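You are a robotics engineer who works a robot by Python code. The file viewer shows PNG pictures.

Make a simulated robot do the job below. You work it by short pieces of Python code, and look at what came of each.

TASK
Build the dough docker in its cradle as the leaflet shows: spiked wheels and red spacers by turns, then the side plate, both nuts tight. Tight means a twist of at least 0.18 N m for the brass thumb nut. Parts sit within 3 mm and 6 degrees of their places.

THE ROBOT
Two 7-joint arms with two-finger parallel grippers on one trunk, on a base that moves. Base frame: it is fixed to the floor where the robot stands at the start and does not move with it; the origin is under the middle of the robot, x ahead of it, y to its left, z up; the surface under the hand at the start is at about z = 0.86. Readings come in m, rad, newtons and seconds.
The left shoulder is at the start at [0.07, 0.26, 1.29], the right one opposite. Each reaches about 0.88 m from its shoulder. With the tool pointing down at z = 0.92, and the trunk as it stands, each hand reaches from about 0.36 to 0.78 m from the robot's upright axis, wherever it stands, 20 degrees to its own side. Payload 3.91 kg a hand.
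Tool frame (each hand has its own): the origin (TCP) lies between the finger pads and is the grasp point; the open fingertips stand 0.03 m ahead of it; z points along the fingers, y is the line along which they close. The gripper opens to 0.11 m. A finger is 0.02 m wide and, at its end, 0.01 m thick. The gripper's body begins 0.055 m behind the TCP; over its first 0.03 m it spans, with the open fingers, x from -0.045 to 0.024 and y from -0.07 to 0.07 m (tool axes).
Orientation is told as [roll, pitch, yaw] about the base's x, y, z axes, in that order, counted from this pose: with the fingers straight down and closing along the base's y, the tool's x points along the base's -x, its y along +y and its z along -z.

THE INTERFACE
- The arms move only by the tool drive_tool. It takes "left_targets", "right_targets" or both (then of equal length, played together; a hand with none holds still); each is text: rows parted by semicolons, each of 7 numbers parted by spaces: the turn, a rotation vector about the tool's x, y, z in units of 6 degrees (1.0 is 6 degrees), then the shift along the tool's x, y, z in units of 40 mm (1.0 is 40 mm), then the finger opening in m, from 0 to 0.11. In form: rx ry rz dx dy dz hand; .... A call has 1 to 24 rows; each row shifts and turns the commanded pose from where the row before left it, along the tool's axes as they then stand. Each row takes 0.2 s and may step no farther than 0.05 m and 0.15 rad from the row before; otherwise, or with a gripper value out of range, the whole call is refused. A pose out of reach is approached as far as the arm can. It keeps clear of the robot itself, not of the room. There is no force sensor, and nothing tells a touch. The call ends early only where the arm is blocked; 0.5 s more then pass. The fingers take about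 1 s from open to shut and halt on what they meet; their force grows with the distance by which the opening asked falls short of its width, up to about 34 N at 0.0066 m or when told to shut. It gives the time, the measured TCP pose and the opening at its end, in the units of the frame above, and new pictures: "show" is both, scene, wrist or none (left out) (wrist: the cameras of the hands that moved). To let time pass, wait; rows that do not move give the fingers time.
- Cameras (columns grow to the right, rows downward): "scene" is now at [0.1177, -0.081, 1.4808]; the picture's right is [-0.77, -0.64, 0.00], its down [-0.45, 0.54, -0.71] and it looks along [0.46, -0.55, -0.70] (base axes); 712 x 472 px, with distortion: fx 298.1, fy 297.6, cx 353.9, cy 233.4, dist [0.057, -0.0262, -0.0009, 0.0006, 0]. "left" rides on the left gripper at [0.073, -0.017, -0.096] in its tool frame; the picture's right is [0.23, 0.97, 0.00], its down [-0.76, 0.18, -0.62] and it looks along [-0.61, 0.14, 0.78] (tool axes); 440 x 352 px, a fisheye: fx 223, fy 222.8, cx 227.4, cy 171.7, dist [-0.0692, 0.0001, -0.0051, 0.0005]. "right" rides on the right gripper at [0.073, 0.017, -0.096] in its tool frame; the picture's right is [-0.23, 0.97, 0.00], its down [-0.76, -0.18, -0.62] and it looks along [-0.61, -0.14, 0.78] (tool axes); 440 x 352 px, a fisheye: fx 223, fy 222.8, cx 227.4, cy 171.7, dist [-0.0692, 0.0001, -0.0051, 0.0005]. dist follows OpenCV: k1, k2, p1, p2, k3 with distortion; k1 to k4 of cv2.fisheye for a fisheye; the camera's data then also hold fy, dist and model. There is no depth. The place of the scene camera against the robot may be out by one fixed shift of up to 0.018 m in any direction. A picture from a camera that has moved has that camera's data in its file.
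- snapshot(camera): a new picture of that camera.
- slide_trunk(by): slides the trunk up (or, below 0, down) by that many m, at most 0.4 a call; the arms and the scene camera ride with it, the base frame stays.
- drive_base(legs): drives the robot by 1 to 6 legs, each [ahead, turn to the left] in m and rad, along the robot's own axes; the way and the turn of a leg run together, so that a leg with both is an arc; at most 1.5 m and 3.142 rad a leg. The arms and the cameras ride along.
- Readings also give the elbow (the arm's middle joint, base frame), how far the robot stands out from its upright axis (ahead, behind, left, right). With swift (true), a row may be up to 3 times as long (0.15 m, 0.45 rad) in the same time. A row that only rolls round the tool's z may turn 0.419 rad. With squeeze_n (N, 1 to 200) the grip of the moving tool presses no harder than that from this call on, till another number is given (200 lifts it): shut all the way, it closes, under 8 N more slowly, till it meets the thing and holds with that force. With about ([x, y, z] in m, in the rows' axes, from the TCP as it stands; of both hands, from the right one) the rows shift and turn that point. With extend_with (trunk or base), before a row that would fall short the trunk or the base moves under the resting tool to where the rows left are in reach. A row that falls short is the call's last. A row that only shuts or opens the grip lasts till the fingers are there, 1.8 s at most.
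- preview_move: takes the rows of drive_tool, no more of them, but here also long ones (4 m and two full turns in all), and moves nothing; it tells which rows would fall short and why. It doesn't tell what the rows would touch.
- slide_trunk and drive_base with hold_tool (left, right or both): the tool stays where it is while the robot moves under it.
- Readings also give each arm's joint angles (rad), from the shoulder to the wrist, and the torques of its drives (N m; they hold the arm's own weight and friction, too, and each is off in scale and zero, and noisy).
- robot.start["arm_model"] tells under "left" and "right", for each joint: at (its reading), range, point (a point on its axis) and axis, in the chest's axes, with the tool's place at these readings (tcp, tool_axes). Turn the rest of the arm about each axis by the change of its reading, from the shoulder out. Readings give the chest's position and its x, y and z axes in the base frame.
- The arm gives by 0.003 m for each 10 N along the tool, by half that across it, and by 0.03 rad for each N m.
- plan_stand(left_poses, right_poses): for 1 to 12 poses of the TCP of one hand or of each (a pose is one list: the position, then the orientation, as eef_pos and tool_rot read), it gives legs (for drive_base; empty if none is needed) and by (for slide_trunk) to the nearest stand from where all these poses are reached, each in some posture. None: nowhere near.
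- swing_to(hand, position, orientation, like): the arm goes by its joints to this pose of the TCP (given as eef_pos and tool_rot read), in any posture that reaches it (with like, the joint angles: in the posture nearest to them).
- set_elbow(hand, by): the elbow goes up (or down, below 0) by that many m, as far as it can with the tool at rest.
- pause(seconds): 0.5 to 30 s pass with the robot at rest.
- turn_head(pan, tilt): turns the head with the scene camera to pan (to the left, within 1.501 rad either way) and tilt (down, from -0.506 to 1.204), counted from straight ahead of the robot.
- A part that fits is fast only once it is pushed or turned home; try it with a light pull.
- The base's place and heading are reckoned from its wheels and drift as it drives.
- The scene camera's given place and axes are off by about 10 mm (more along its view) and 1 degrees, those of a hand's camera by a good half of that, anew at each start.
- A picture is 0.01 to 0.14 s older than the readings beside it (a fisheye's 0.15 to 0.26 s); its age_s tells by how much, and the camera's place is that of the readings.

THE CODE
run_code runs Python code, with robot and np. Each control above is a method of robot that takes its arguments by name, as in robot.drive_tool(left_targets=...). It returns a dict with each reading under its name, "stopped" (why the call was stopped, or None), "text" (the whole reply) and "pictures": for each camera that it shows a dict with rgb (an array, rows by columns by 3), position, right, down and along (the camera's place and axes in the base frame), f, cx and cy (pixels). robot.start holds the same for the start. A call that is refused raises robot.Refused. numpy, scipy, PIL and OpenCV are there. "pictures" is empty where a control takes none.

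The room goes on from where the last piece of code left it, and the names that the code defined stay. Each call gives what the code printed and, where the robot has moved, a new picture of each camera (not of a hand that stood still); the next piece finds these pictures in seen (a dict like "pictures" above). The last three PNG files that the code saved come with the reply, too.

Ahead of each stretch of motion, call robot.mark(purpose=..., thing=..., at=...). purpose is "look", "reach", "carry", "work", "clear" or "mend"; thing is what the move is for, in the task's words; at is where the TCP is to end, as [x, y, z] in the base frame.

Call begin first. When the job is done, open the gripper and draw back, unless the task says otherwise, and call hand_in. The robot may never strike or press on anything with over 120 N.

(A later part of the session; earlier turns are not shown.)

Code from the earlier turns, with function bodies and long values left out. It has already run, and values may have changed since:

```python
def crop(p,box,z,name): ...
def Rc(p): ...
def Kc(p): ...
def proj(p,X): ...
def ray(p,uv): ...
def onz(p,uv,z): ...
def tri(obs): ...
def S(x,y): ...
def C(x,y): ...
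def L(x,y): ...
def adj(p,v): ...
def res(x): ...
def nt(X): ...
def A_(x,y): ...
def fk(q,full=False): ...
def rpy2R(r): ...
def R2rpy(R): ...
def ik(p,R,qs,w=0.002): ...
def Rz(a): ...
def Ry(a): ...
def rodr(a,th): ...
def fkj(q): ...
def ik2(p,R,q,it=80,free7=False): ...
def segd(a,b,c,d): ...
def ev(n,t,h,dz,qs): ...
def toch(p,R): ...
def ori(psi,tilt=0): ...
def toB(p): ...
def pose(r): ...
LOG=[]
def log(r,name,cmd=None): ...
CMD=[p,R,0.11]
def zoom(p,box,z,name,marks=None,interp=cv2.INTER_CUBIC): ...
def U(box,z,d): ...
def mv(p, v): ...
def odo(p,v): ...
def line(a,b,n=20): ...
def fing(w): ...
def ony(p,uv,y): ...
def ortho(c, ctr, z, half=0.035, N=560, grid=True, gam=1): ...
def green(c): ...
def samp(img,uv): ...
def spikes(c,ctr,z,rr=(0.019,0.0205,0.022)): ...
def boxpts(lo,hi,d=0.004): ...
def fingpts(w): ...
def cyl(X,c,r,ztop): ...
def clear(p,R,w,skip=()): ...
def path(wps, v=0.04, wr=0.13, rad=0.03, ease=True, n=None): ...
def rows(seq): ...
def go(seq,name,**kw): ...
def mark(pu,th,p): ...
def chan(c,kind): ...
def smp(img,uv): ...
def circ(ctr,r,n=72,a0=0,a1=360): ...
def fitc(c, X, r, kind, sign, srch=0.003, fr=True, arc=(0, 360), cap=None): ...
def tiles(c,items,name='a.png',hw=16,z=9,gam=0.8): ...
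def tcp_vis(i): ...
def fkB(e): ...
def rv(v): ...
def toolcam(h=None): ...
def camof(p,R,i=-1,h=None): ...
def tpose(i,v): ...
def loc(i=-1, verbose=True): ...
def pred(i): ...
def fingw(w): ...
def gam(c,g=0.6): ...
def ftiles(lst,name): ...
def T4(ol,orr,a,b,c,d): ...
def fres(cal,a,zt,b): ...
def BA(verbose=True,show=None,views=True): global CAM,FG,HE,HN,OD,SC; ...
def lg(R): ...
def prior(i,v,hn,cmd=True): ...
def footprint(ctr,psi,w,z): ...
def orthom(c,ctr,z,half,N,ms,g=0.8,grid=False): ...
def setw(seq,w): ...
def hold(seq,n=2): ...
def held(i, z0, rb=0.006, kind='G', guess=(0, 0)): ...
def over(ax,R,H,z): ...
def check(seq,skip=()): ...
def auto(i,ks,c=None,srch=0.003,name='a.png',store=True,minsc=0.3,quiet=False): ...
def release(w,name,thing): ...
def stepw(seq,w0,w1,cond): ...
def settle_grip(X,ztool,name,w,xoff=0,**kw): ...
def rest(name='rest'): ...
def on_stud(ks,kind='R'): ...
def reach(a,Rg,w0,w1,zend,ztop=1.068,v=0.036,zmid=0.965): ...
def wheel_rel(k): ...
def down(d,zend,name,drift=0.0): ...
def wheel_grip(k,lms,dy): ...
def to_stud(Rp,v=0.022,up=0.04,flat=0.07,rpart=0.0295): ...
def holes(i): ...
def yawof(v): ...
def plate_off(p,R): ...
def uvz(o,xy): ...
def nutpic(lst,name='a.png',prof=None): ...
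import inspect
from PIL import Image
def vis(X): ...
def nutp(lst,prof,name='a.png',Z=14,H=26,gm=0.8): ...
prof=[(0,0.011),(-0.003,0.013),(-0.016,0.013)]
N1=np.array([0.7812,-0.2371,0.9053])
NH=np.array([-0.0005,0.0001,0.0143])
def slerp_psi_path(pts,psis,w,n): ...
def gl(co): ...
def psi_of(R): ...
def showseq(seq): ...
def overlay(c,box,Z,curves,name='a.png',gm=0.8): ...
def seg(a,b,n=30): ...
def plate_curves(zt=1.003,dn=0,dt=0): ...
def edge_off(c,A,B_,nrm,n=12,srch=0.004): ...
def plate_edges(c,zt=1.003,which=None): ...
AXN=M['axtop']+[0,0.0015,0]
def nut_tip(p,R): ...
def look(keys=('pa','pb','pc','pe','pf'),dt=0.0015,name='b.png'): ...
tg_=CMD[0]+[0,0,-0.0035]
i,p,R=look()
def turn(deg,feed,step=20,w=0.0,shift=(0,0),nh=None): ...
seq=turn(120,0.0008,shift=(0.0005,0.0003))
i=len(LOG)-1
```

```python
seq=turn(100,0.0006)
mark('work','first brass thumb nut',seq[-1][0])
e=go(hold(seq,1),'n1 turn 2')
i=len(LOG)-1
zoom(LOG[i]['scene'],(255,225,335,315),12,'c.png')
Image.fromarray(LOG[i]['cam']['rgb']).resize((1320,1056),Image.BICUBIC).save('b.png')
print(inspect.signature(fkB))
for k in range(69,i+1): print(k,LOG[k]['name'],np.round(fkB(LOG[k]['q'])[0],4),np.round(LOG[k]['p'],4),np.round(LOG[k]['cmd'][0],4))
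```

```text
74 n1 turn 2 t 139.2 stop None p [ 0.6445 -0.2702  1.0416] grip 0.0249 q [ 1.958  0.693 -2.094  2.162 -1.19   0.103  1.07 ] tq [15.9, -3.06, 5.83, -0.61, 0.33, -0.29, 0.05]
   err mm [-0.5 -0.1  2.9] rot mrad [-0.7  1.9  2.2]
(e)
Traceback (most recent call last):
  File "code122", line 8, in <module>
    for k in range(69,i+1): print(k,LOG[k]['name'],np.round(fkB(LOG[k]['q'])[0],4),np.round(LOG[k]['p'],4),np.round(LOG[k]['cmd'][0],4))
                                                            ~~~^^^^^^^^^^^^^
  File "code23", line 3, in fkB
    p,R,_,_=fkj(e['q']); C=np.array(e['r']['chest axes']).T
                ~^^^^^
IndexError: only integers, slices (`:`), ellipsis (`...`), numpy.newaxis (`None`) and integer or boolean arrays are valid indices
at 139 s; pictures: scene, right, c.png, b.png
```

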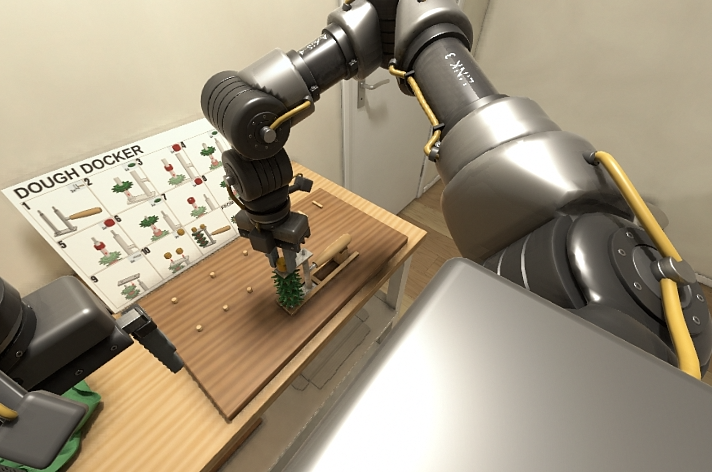

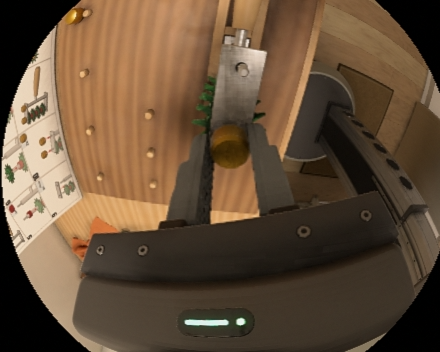

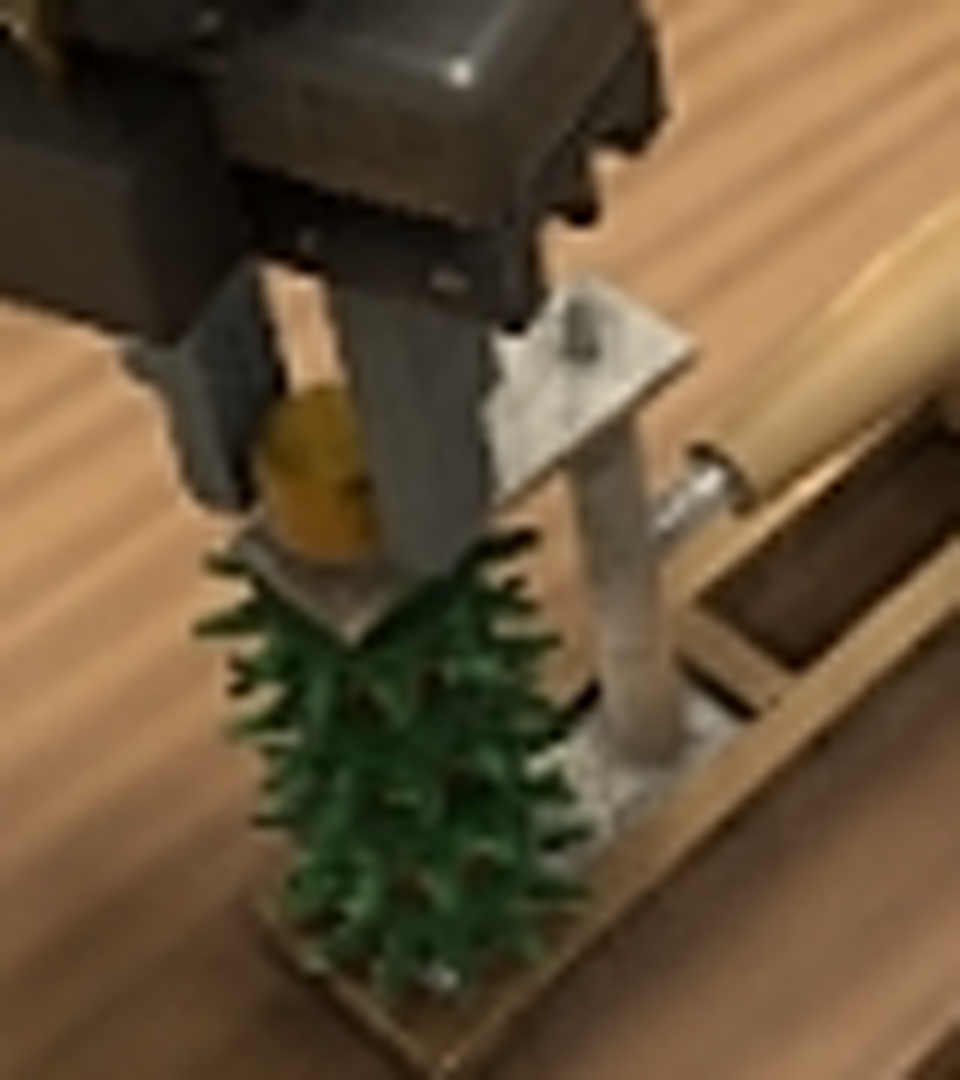

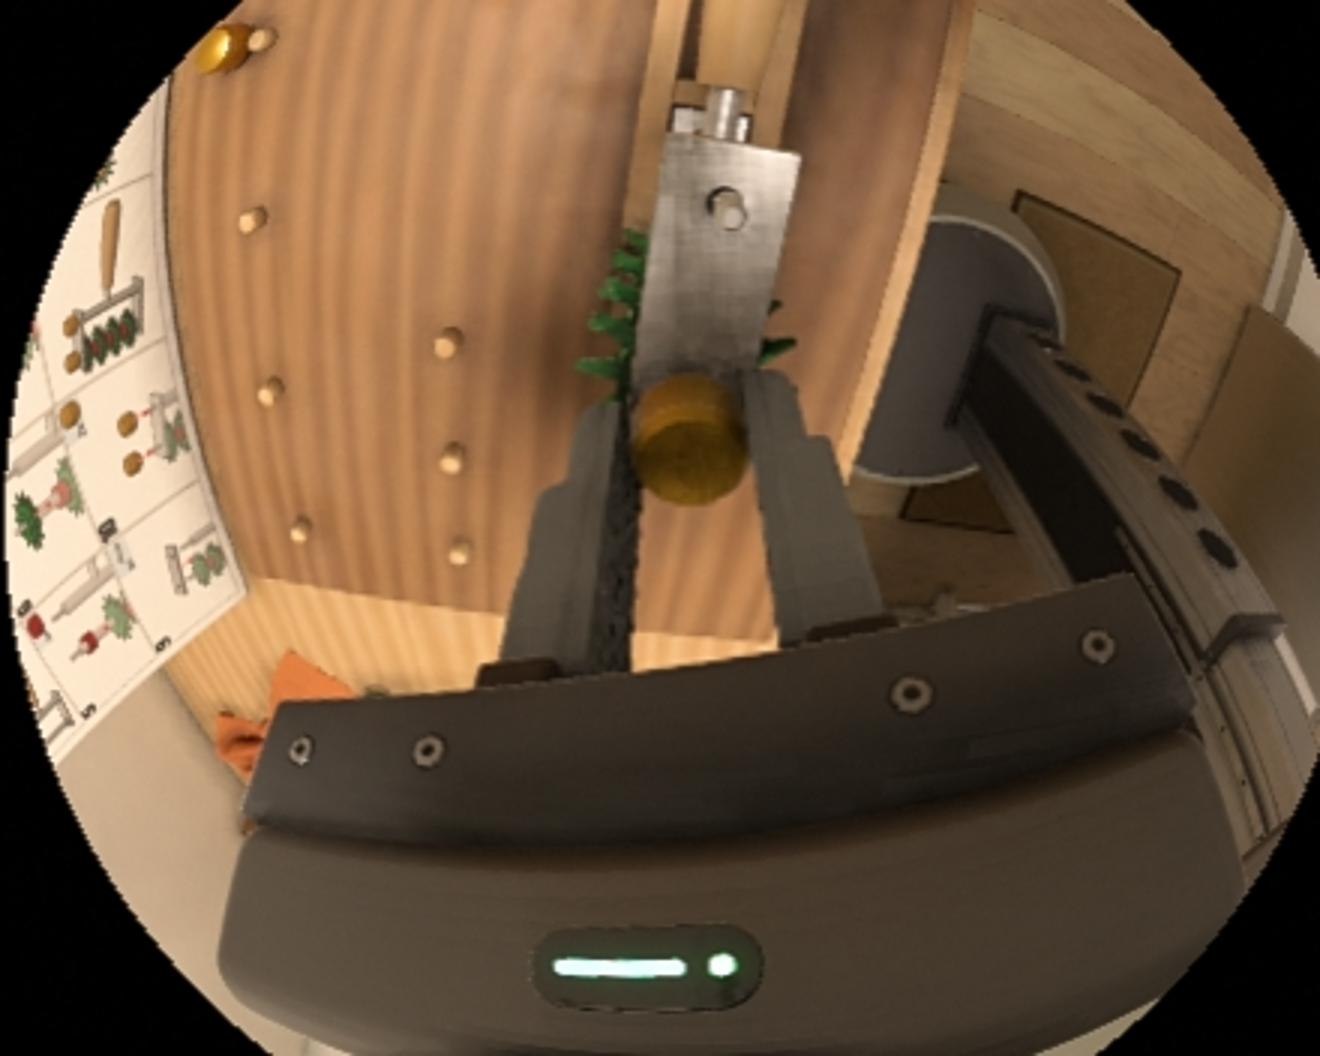

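```python
auto(i,['pa','pb','pc','pd','pe','pf','pg'],None,0.003,'a.png')
p,R=loc(i)
print('stud - nut',(AXN-nut_tip(p,R))*1000)
plate_edges(CAM[i],which=['-n','+n','-t'])
overlay(CAM[i],(190,30,290,175),8,plate_curves(dt=0.0015),'b.png')
for k in range(69,i+1): print(k,LOG[k]['name'],np.round(fkB(LOG[k])[0],4),np.round(LOG[k]['p'],4),np.round(LOG[k]['cmd'][0],4))
print(LOG[-1]['r']['text'])
```

```text
pa [ 0.9 -2.5] r4.6 q0.62 | pb [ 2. -2.] r4.8 q0.58 | pc [ 4.1 -2.5] r4.7 q0.57 | pd [ 3.2 -5. ] r5.0 q0.60 | pe [ 1.7 -4.4] r4.7 q0.61 | pf [-0.6 -4.8] r4.6 q0.63 | pg [-2.9 -4.7] r5.2 q0.86 | 
loc 74 [ 0.6442 -0.2684  1.0415] vs cmd [-0.7  1.6  2.8 -1.1  1.9 13.4] {'pa': [-0.1, -0.3], 'pb': [0.2, -0.5], 'pc': [1.0, -0.1], 'pd': [0.5, 0.4], 'pe': [0.2, 0.1], 'pf': [-0.4, 0.5], 'pg': [-1.2, 0.7]}
stud - nut [ 0.7723 -1.0499 11.2232]
-n [ 0.5  0.5  0.3  0.2  0.2  0.  -0.7  0.  -0.9  2.8 -3.6 -1.3]
+n [-1.2 -0.7 -1.2 -1.  -0.8 -0.7 -0.4 -0.1 -0.3 -0.2 -2.  -1.3]
-t [-2.9 -2.8 -3.  -2.9 -2.6 -2.9 -2.8 -2.9 -2.5  3.3  3.6  3.4]
69 n1 centre [ 0.6444 -0.2687  1.053 ] [ 0.646  -0.2703  1.0546] [ 0.6445 -0.2703  1.0541]
70 n1 lower [ 0.6443 -0.2704  1.0458] [ 0.6455 -0.2709  1.0479] [ 0.6442 -0.2703  1.0476]
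71 n1 lower 2 [ 0.644  -0.2693  1.0432] [ 0.6457 -0.2709  1.0437] [ 0.6437 -0.2698  1.0436]
72 n1 lower 3 [ 0.644  -0.2694  1.0407] [ 0.6433 -0.2702  1.0422] [ 0.6437 -0.2698  1.0401]
73 n1 turn 1 [ 0.6443 -0.2683  1.0407] [ 0.6436 -0.2696  1.0419] [ 0.645  -0.2693  1.0393]
74 n1 turn 2 [ 0.6446 -0.269   1.0407] [ 0.6445 -0.2702  1.0416] [ 0.6449 -0.27    1.0387]
time_s: 139.2
left_eef_pos: [0.486, -0.1754, 1.1991]
left_tool_rot: [-0.001, -0.001, -0.338]
left_grip_width: 0.1099
left_joint angles: [2.323, -0.002, -1.682, 2.175, -1.009, 0.541, -2.419]
left_joint torques: [13.79, 4.5, 5.54, -3.19, 0.03, 0.03, -0.01]
left_elbow: [0.5949, 0.0333, 1.5448]
right_eef_pos: [0.5132, -0.4743, 1.0416]
right_tool_rot: [0.002, 0.0, 1.573]
right_grip_width: 0.0249
right_joint angles: [1.958, 0.693, -2.094, 2.162, -1.19, 0.103, 1.07]
right_joint torques: [15.9, -3.06, 5.83, -0.61, 0.33, -0.29, 0.05]
right_elbow: [0.3703, -0.6417, 1.3899]
right joints allow a turn about the tool's z of: [1.92, -4.014]
trunk travel left (down, up): [-0.8, 0.14]
robot x, y, heading: [0.1911, -0.0661, -0.337]
stands out: [0.502, 0.284, 0.323, 0.56]
chest position: [0.1886, -0.0664, 1.2909]
chest axes: [[0.9433, -0.3321, 0.0004], [0.3321, 0.9433, 0.0002], [-0.0004, 0.0, 1.0]]
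head pan, tilt: [-0.874, 0.778]
at 139 s; pictures: a.png, b.png
```

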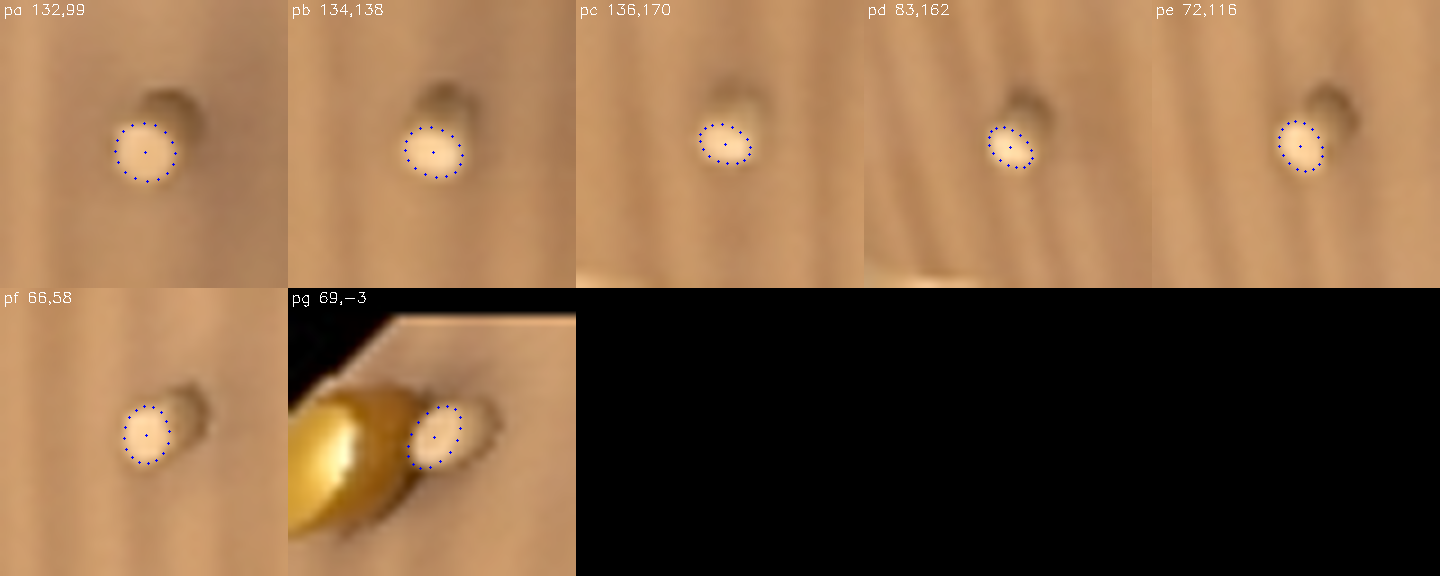

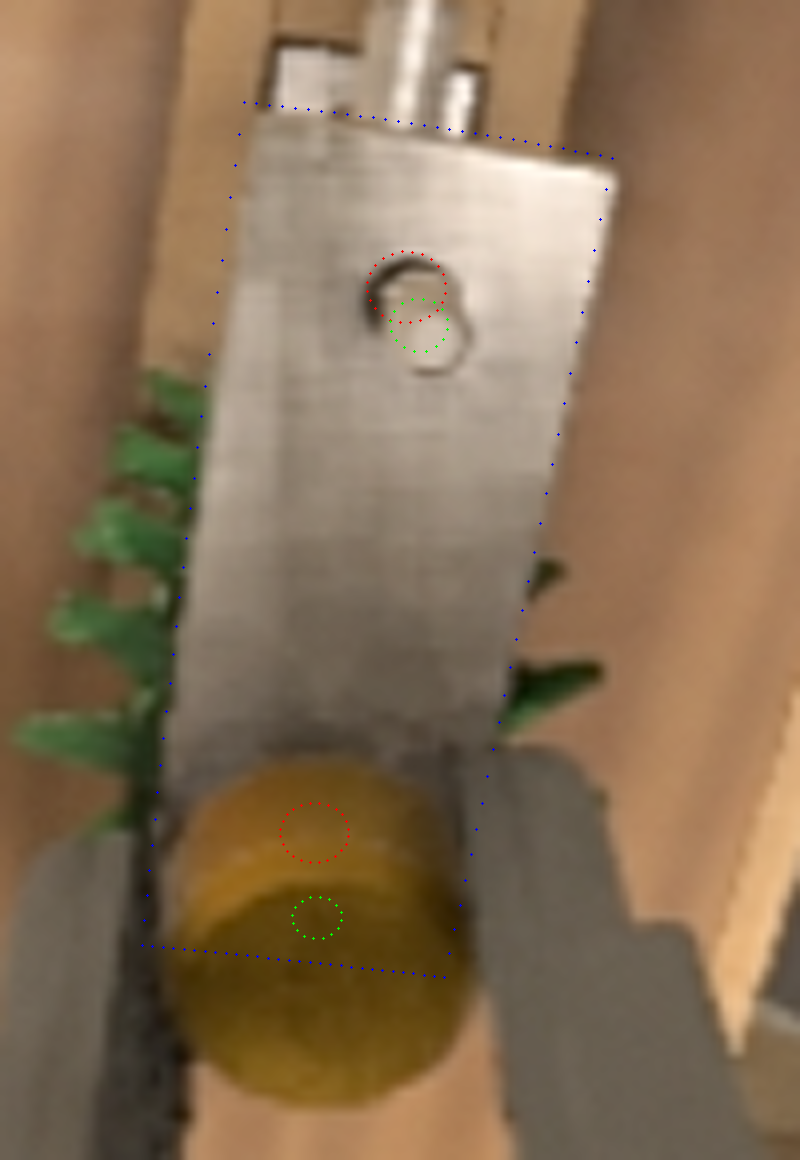

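```python
seq=turn(102,0.0003,shift=(0.0,0.0))
mark('work','first brass thumb nut',seq[-1][0])
e=go(hold(seq,2),'n1 turn 3')
i=len(LOG)-1
zoom(LOG[i]['scene'],(255,225,335,315),12,'c.png')
auto(i,['pa','pb','pc','pd','pe','pf'],None,0.003,'a.png')
p,R=loc(i)
print('stud - nut',(AXN-nut_tip(p,R))*1000, fkB(LOG[i])[0])
plate_edges(CAM[i],which=['-n','+t','-t'])
overlay(CAM[i],(130,85,290,185),8,plate_curves(dt=0.0015),'b.png');
```

```text
75 n1 turn 3 t 140.8 stop None p [ 0.6436 -0.2698  1.0419] grip 0.0249 q [ 1.927  0.707 -2.04   2.169 -1.234  0.093  2.857] tq [14.41, -2.55, 5.4, 0.16, 0.76, 0.18, 0.12]
   err mm [-0.6 -0.1  3.5] rot mrad [-4.7 -2.7  1.4]
pa(NO) [-2.9  1. ] r5.1 q0.05 | pb [ 5.1 -3.9] r4.8 q0.51 | pc [ 6.1 -3.8] r4.9 q0.59 | pd(NO) [4.  3.5] r2.6 q0.10 | pe(NO) [2.4 4.1] r4.4 q0.15 | pf(NO) [-9.   3.7] r5.5 q0.25 | 
loc 75 [ 0.6395 -0.2658  1.041 ] vs cmd [-4.7  3.9  2.6 -4.4 -1.5  1.4] {'pb': [0.3, -0.1], 'pc': [0.3, -0.7]}
stud - nut [ 4.6145 -3.2478 11.7245] [ 0.6435 -0.269   1.0412]
-n [ 0.1  0.6 -2.9 -1.4 -2.8 -3.5  1.2 -2.5  4.   0.8  3.   2.4]
+t [-0.3  1.3  2.6  2.8  2.8 -3.1 -3.6 -0.5  0.7  2.3  2.4  2.5]
-t [-4.  -4.  -4.  -4.  -4.  -4.  -4.  -4.  -4.  -4.  -0.1 -4. ]
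at 141 s; pictures: scene, right, c.png, a.png, b.png
```

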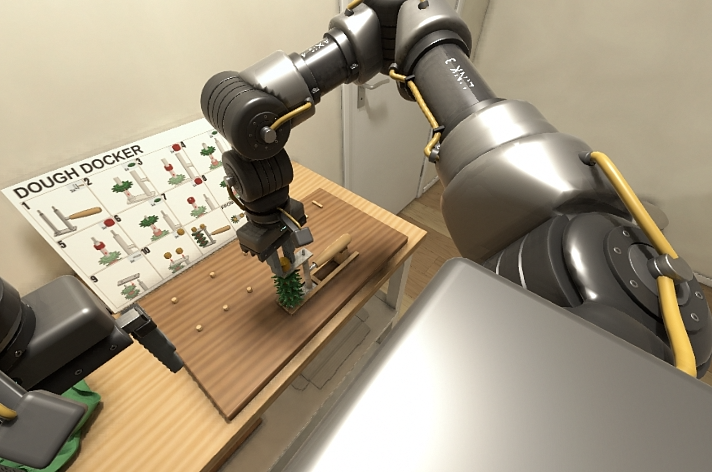

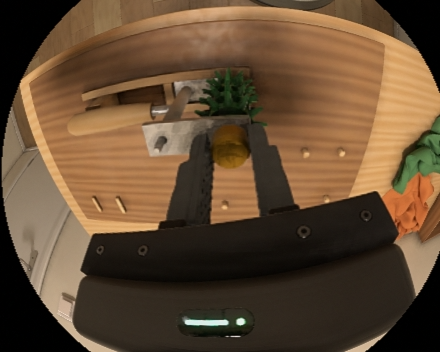

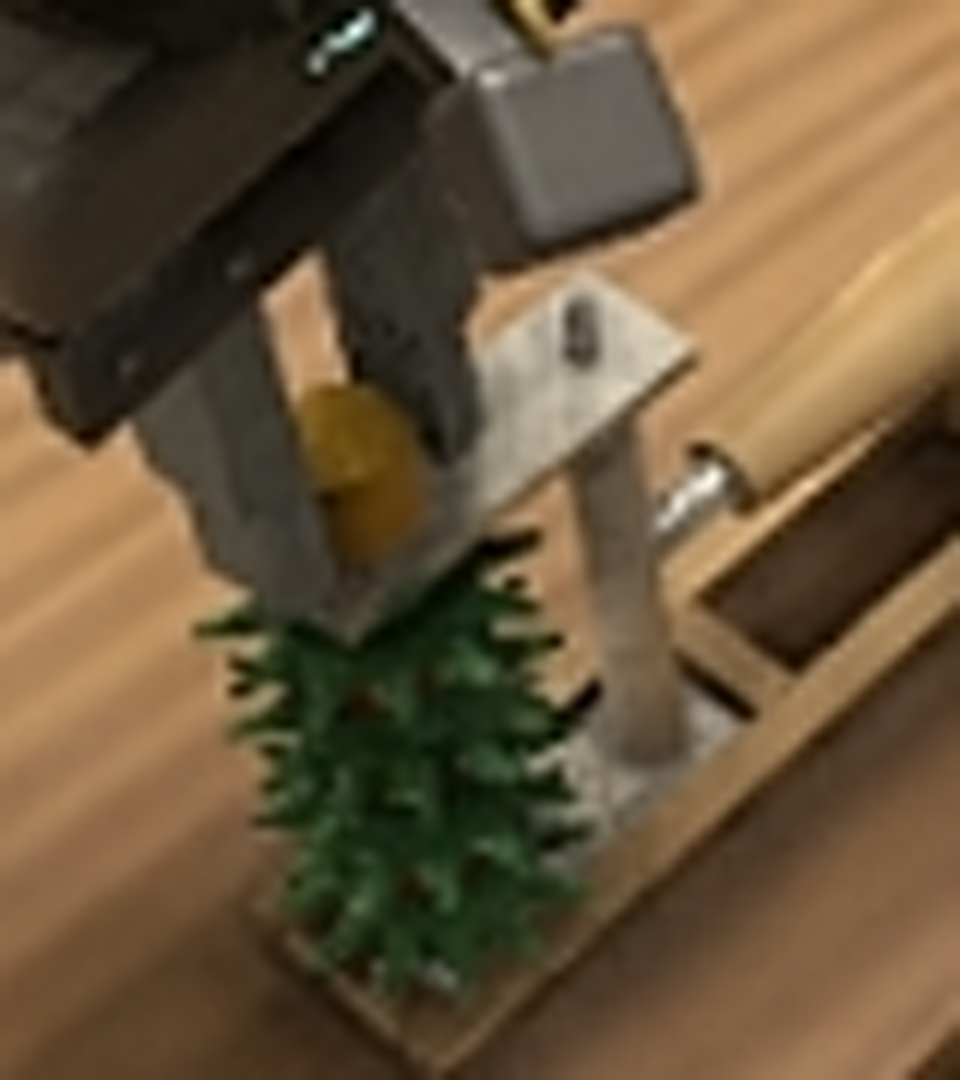

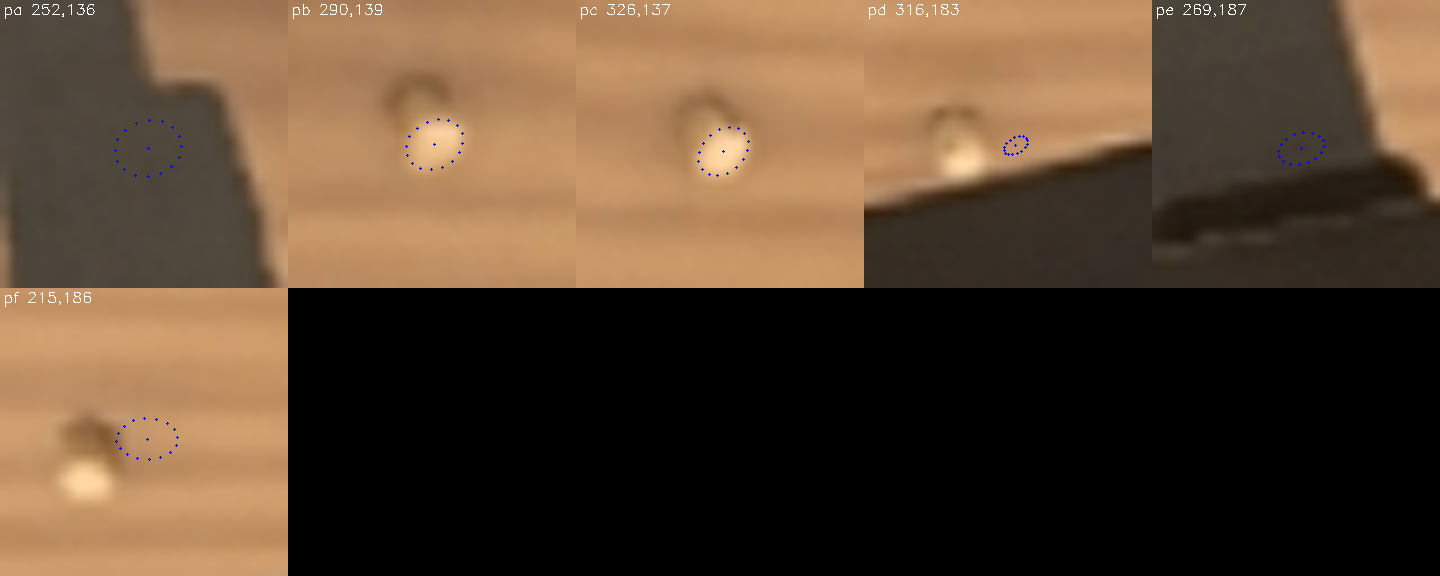

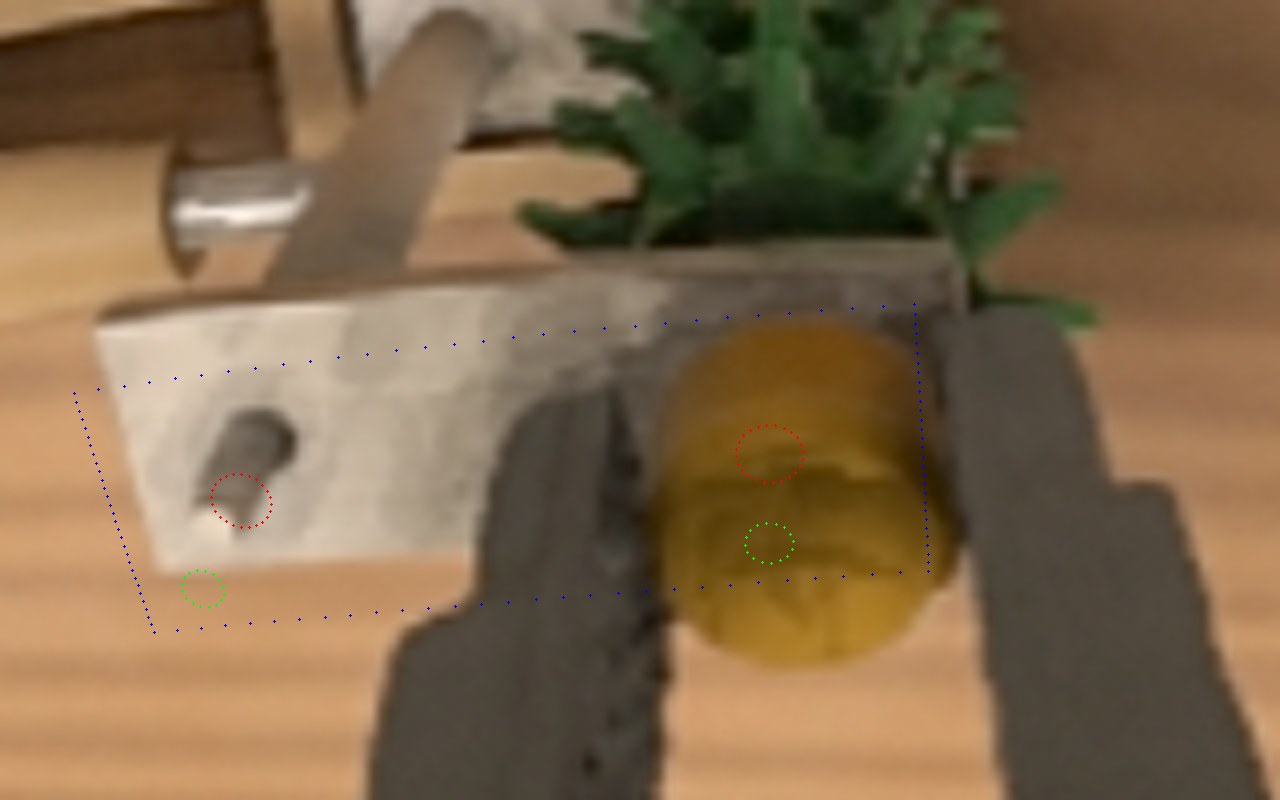

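```python
sn=robot.snapshot(camera='right')
c2=sn['pictures']['right']
print(np.abs(c2['rgb'].astype(int)-LOG[i]['cam']['rgb']).mean(), c2.get('age_s'), LOG[i]['cam'].get('age_s'))
im=np.hstack([LOG[i]['cam']['rgb'],c2['rgb']]); Image.fromarray(im).resize((1760,704),Image.BICUBIC).save('a.png')
dd=(128+2*(c2['rgb'].astype(int)-LOG[i]['cam']['rgb'])).clip(0,255).astype(np.uint8); Image.fromarray(dd).resize((880,704)).save('b.png')
print(sn['text'])
```

```text
2.133301050275482 0.233 0.233
taken
at 141 s; pictures: a.png, b.png
```

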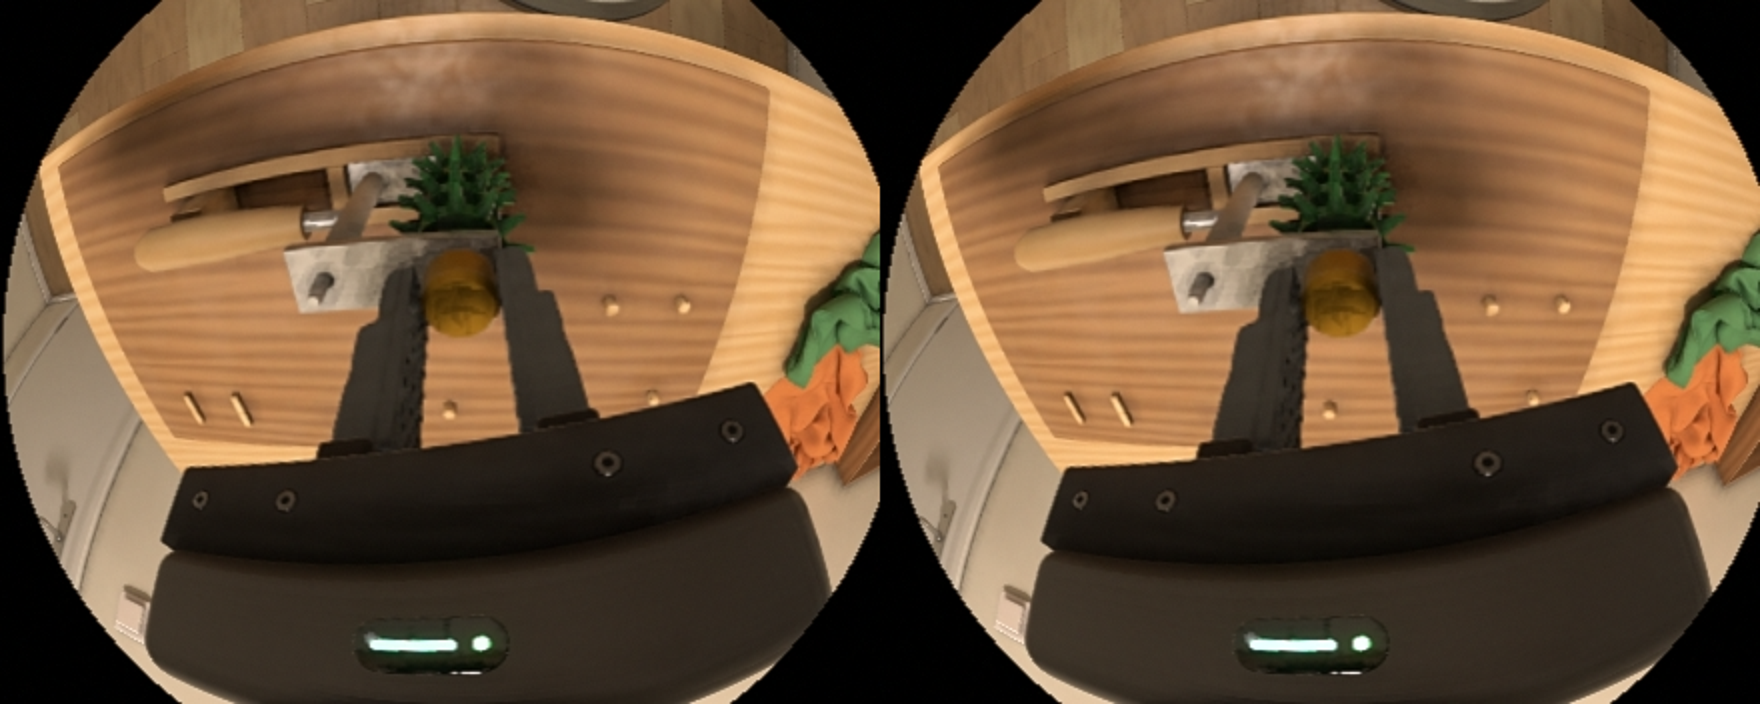

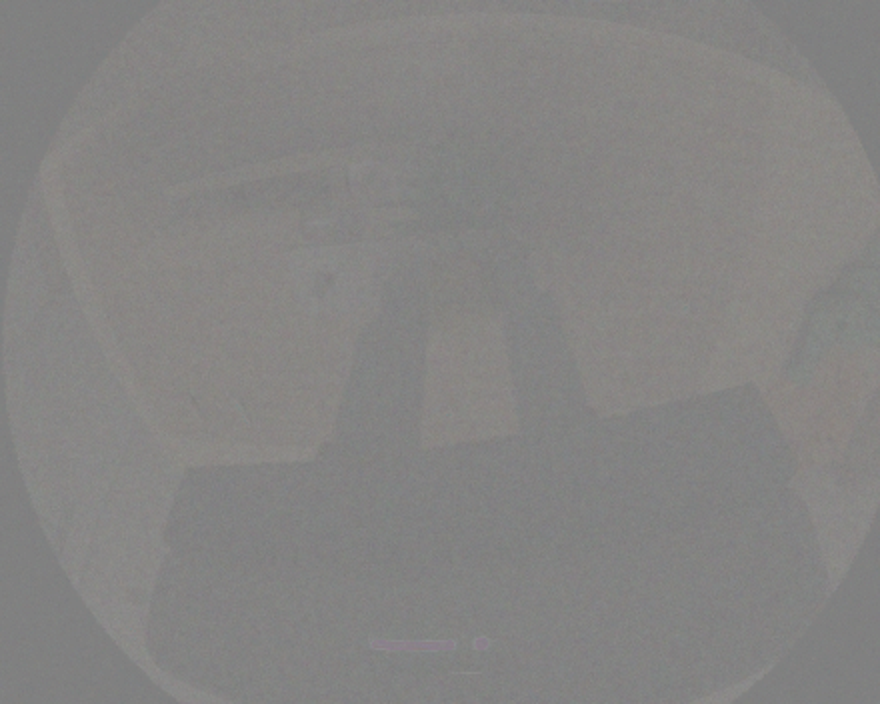

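```python
e=rest()
i=len(LOG)-1
print(LOG[i]['r']['text'])
auto(i,['pb','pc','pf'],None,0.003,'a.png')
p,R=loc(i)
print('stud - nut',(AXN-nut_tip(p,R))*1000, fkB(LOG[i])[0])
plate_edges(CAM[i],which=['-n','+n','+t','-t'])
overlay(CAM[i],(130,85,290,185),8,plate_curves(dt=0.0015),'b.png');
```

```text
76 rest t 141.3 stop None p [ 0.6436 -0.2698  1.0419] grip 0.0249 q [ 1.927  0.707 -2.04   2.169 -1.234  0.093  2.857] tq [14.89, -3.24, 5.13, 0.03, 0.7, 0.17, 0.09]
   err mm [-0.6 -0.1  3.5] rot mrad [-2.7 -2.4 -0.6]
time_s: 141.3
left_eef_pos: [0.4861, -0.1755, 1.1991]
left_tool_rot: [-0.001, -0.001, -0.338]
left_grip_width: 0.1099
left_joint angles: [2.325, 0.0, -1.682, 2.175, -1.009, 0.543, -2.419]
left_joint torques: [13.86, 4.9, 6.04, -2.95, 0.06, -0.04, -0.06]
left_elbow: [0.5949, 0.0333, 1.5448]
right_eef_pos: [0.5125, -0.4737, 1.0419]
right_tool_rot: [-0.003, -0.002, -0.21]
right_grip_width: 0.0249
right_joint angles: [1.927, 0.707, -2.04, 2.169, -1.234, 0.093, 2.857]
right_joint torques: [14.89, -3.24, 5.13, 0.03, 0.7, 0.17, 0.09]
right_elbow: [0.3708, -0.6415, 1.384]
trunk travel left (down, up): [-0.8, 0.14]
robot x, y, heading: [0.1911, -0.0661, -0.337]
stands out: [0.487, 0.284, 0.323, 0.562]
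chest position: [0.1891, -0.0674, 1.2892]
chest axes: [[0.9432, -0.3321, 0.0003], [0.3321, 0.9432, 0.0002], [-0.0004, -0.0001, 1.0]]
head pan, tilt: [-0.874, 0.778]
pb [ 1.  -0.1] r4.8 q0.57 | pc [0.8 0.2] r4.7 q0.62 | pf [ 1.1 -0.5] r4.7 q0.52 | 
loc 76 [ 0.6435 -0.2691  1.0409] vs cmd [-0.7  0.7  2.5 -3.6 -1.8 -1.2] {'pb': [0.0, -0.1], 'pc': [-0.1, -0.0], 'pf': [0.1, -0.0]}
stud - nut [ 0.5974 -0.059  11.8614] [ 0.6435 -0.269   1.0412]
-n [0.7 0.3 0.6 1.  0.3 0.9 0.2 2.6 3.  2.6 2.8 2.4]
+n [-1.1 -1.1 -0.5 -1.4  4.  -0.2  3.7  1.  -3.5 -0.3  0.3 -2.8]
+t [ 2.2  2.6 -4.  -2.2 -0.6 -0.4 -0.4 -4.   3.8 -3.7 -2.3 -0.9]
-t [-2.6 -2.  -2.  -1.8 -1.9 -2.1 -1.8 -1.8 -2.  -1.6 -1.8 -1.9]
at 141 s; pictures: scene, a.png, b.png
```

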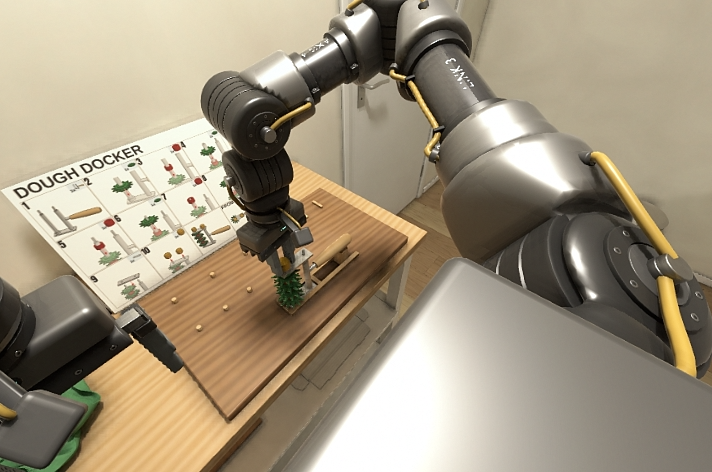

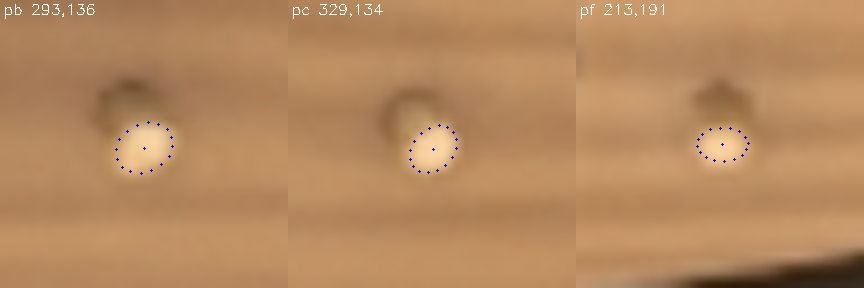

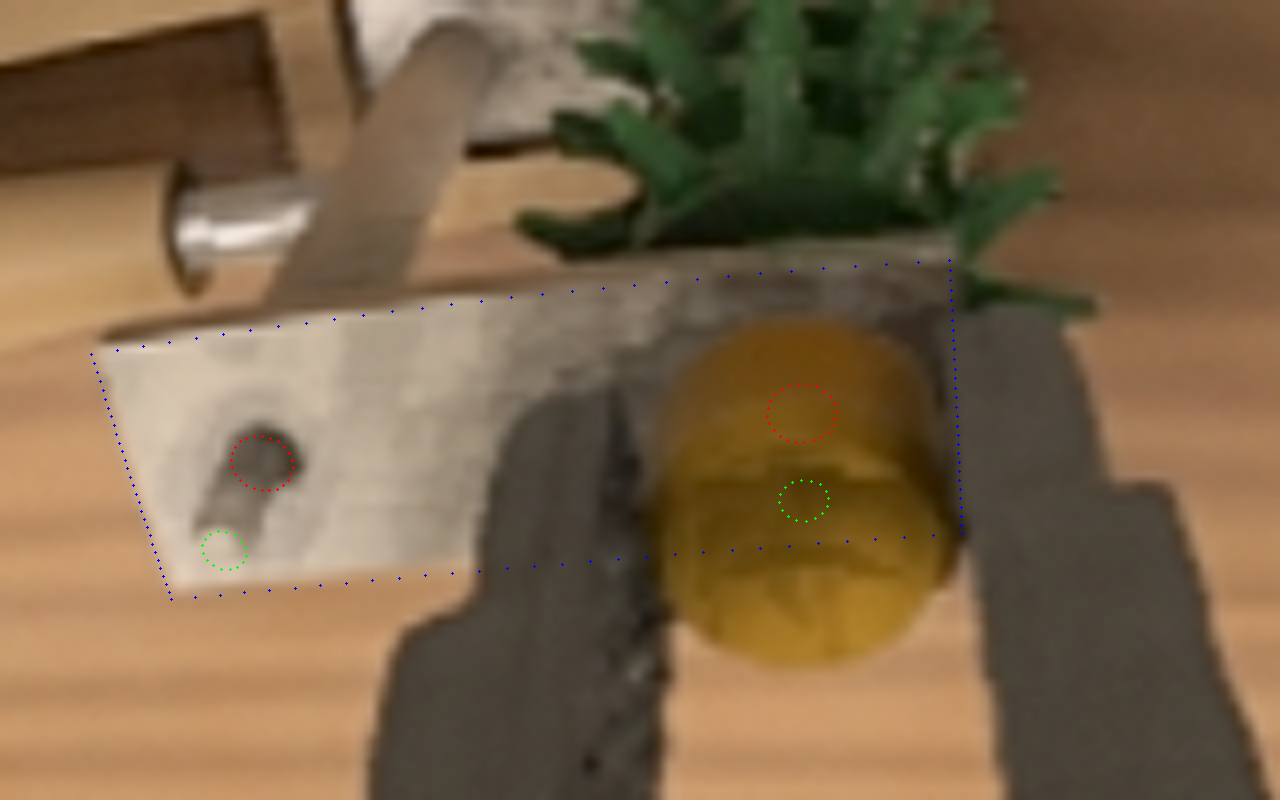

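```python
def rewind(xy,z,deg=330,wo=0.035):
    pa_,Ra=CMD[0].copy(),CMD[1].copy(); ps=psi_of(Ra)
    p1=np.array([pa_[0],pa_[1],z]); p2=np.array([xy[0],xy[1],z])
    out=[(p1,Ra,0.0),(p1,Ra,wo)]
    n=int(np.ceil(deg/23.8))
    for k in range(1,n+1): out.append((p1+(p2-p1)*k/n,ori(ps+deg*k/n),wo))
    out.append((p2,out[-1][1],wo)); out.append((p2,out[-1][1],0.0))
    return out
print(p+R@np.array([NH[0],NH[1],0.025]))
seq=rewind((0.6436,-0.2697),1.0406)
mark('work','first brass thumb nut',seq[-1][0])
e=go(seq,'n1 regrip 1')
i=len(LOG)-1
auto(i,['pa','pb','pc','pe','pf'],None,0.003,'a.png')
p,R=loc(i)
plate_edges(CAM[i],which=['-n','+t','-t'])
overlay(CAM[i],(130,85,290,185),8,plate_curves(dt=0.0015),'b.png')
Xc=p+R@NH
nutp([(CAM[i],Xc),(CAM[66],N1)],prof,'c.png')
```

```text
[ 0.644  -0.269   1.0159]
77 n1 regrip 1 t 146.2 stop None p [ 0.6431 -0.2691  1.0406] grip 0.0256 q [ 2.03   0.661 -2.215  2.175 -1.087  0.105 -2.896] tq [17.38, -2.25, 5.96, -1.0, -0.14, -0.03, 0.1]
   err mm [-0.5  0.6 -0. ] rot mrad [ 0.2 -2.2  0. ]
pa [0.6 0.3] r4.5 q0.60 | pb [0.2 0.7] r4.6 q0.59 | pc [0.2 0.5] r4.7 q0.63 | pe [1.3 0.5] r4.9 q0.57 | pf(NO) [ 0.8 -2.5] r4.1 q0.16 | 
loc 77 [ 0.6436 -0.2691  1.0403] vs cmd [ 0.   0.6 -0.3 -0.3 -2.  -0.4] {'pa': [0.0, -0.1], 'pb': [-0.1, 0.2], 'pc': [0.1, 0.1], 'pe': [-0.2, -0.3]}
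-n [-0.3  0.   0.2  0.1  0.  -0.1  1.6  2.6  2.   1.8  1.6  1.9]
+t [ 3.1  2.8  3.1  3.1  3.2  4.  -1.5 -1.1 -1.8 -2.  -3.3 -1.2]
-t [-2.  -1.9 -2.  -1.8 -1.6 -1.7 -2.5 -2.3 -4.  -1.3  0.3  2.7]
at 146 s; pictures: scene, right, a.png, b.png, c.png
```

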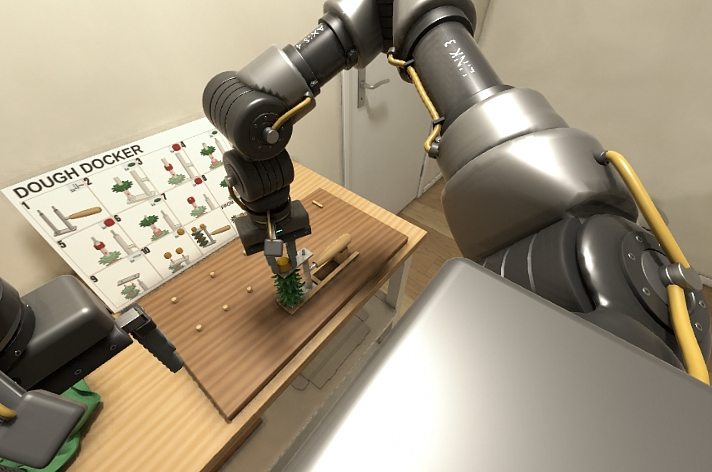

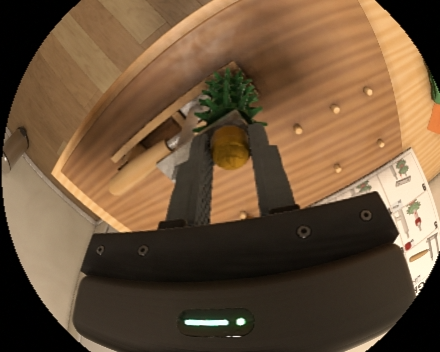

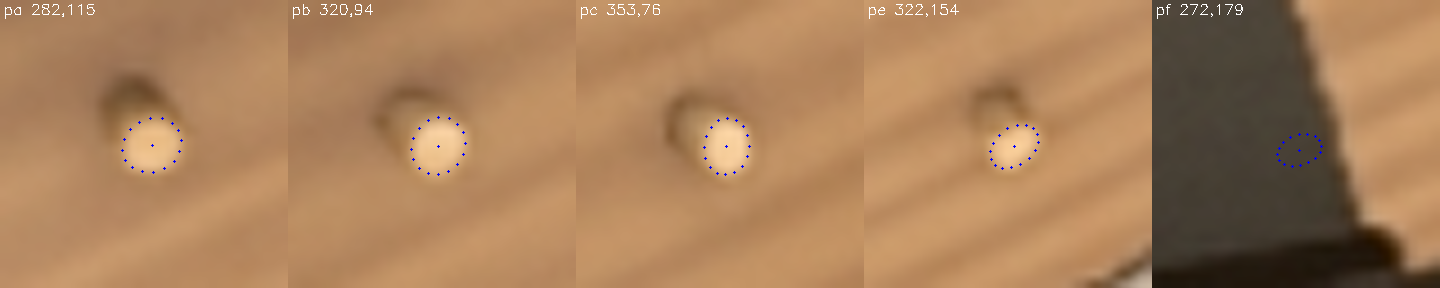

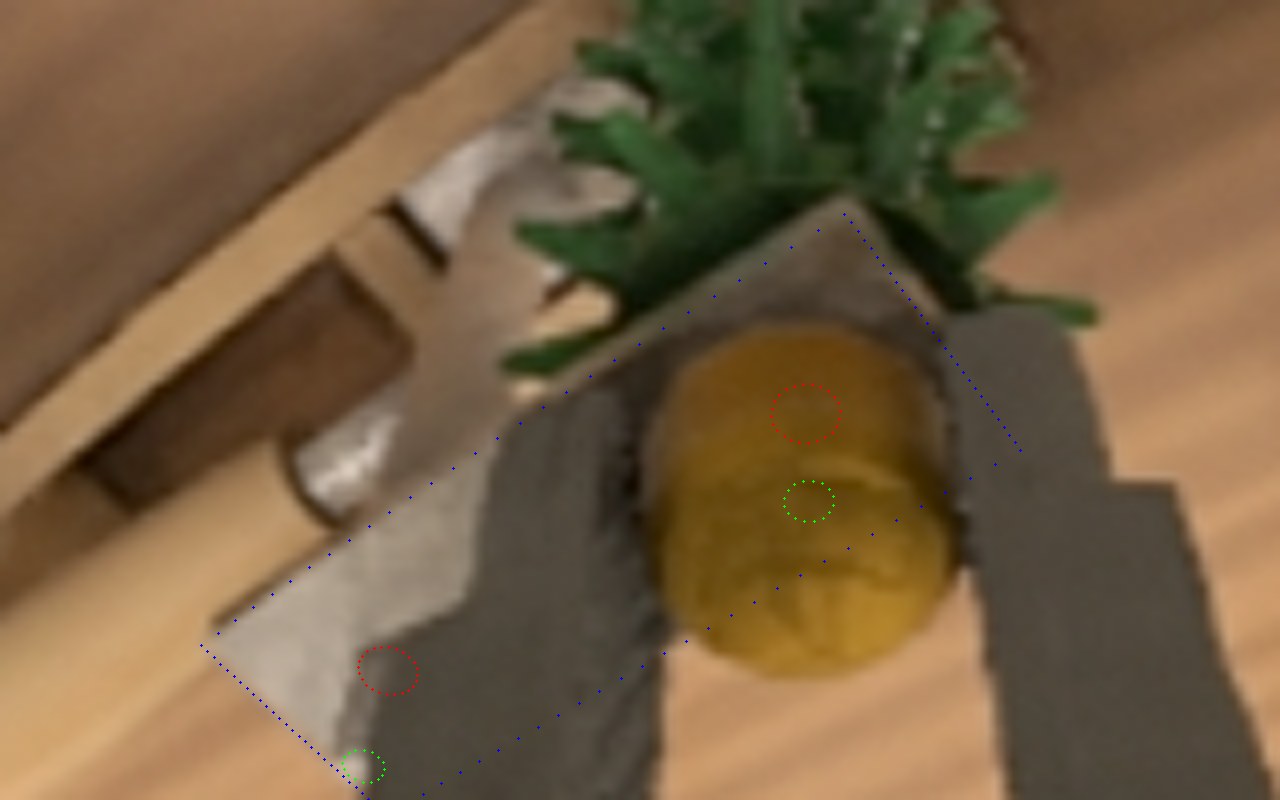

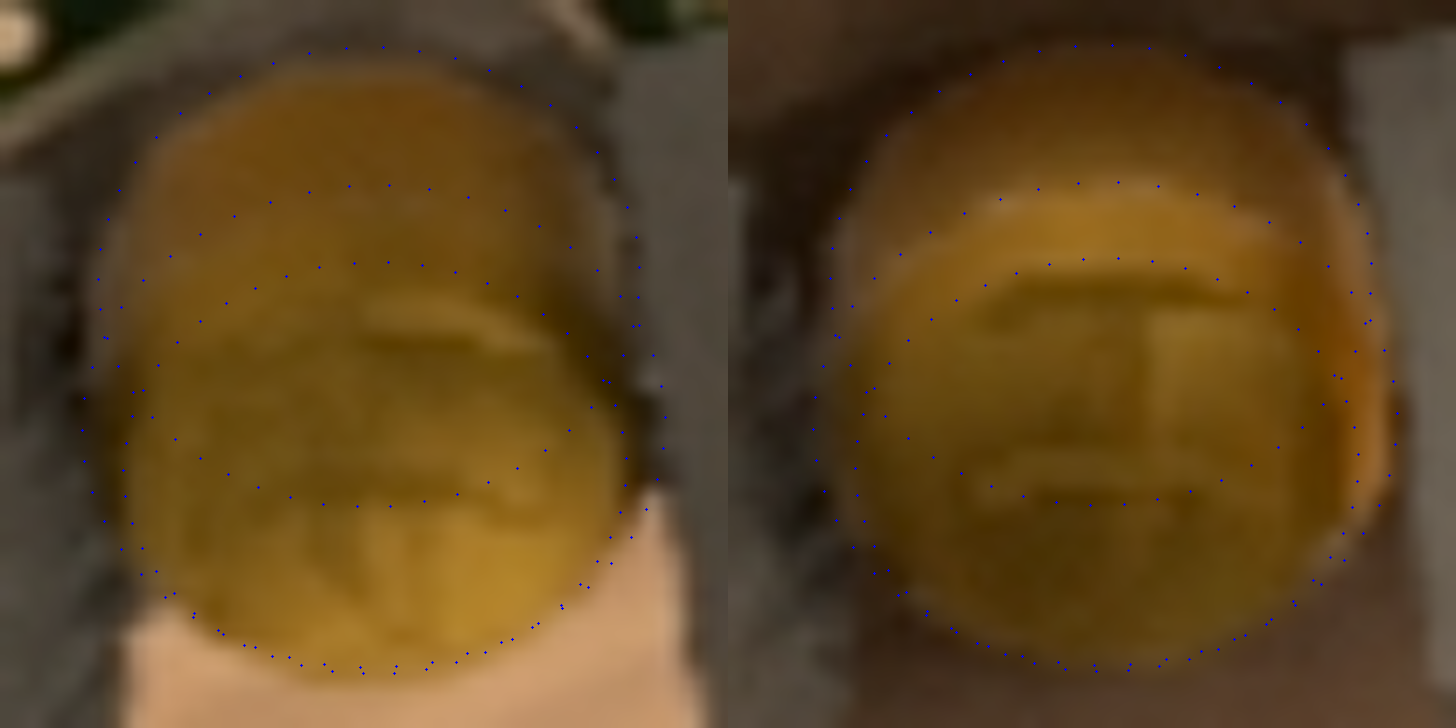

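```python
NH=np.array([-0.0008,0.0,0.0135])
def stroke(deg,pre,feed,step=23.7,shift=(0,0)):
    sq=turn(deg,feed,step=step,shift=shift)
    return [(s_[0]-[0,0,pre*min(1,(k+1)/2)],s_[1],s_[2]) for k,s_ in enumerate(sq)]
seq=stroke(165,0.0018,0.0005)
mark('work','first brass thumb nut',seq[-1][0])
e=go(hold(seq,1),'n1 turn 4')
zoom(LOG[-1]['scene'],(255,225,335,315),12,'c.png')
```

```text
78 n1 turn 4 t 148.1 stop None p [ 0.6441 -0.2707  1.0405] grip 0.0256 q [ 1.976  0.682 -2.131  2.164 -1.159  0.099 -0.021] tq [15.47, -3.67, 5.71, -0.49, 0.7, -0.09, 0.12]
   err mm [-1.  -0.6  2.2] rot mrad [-3.1 -0.6 -1.4]
at 148 s; pictures: scene, right, c.png
```

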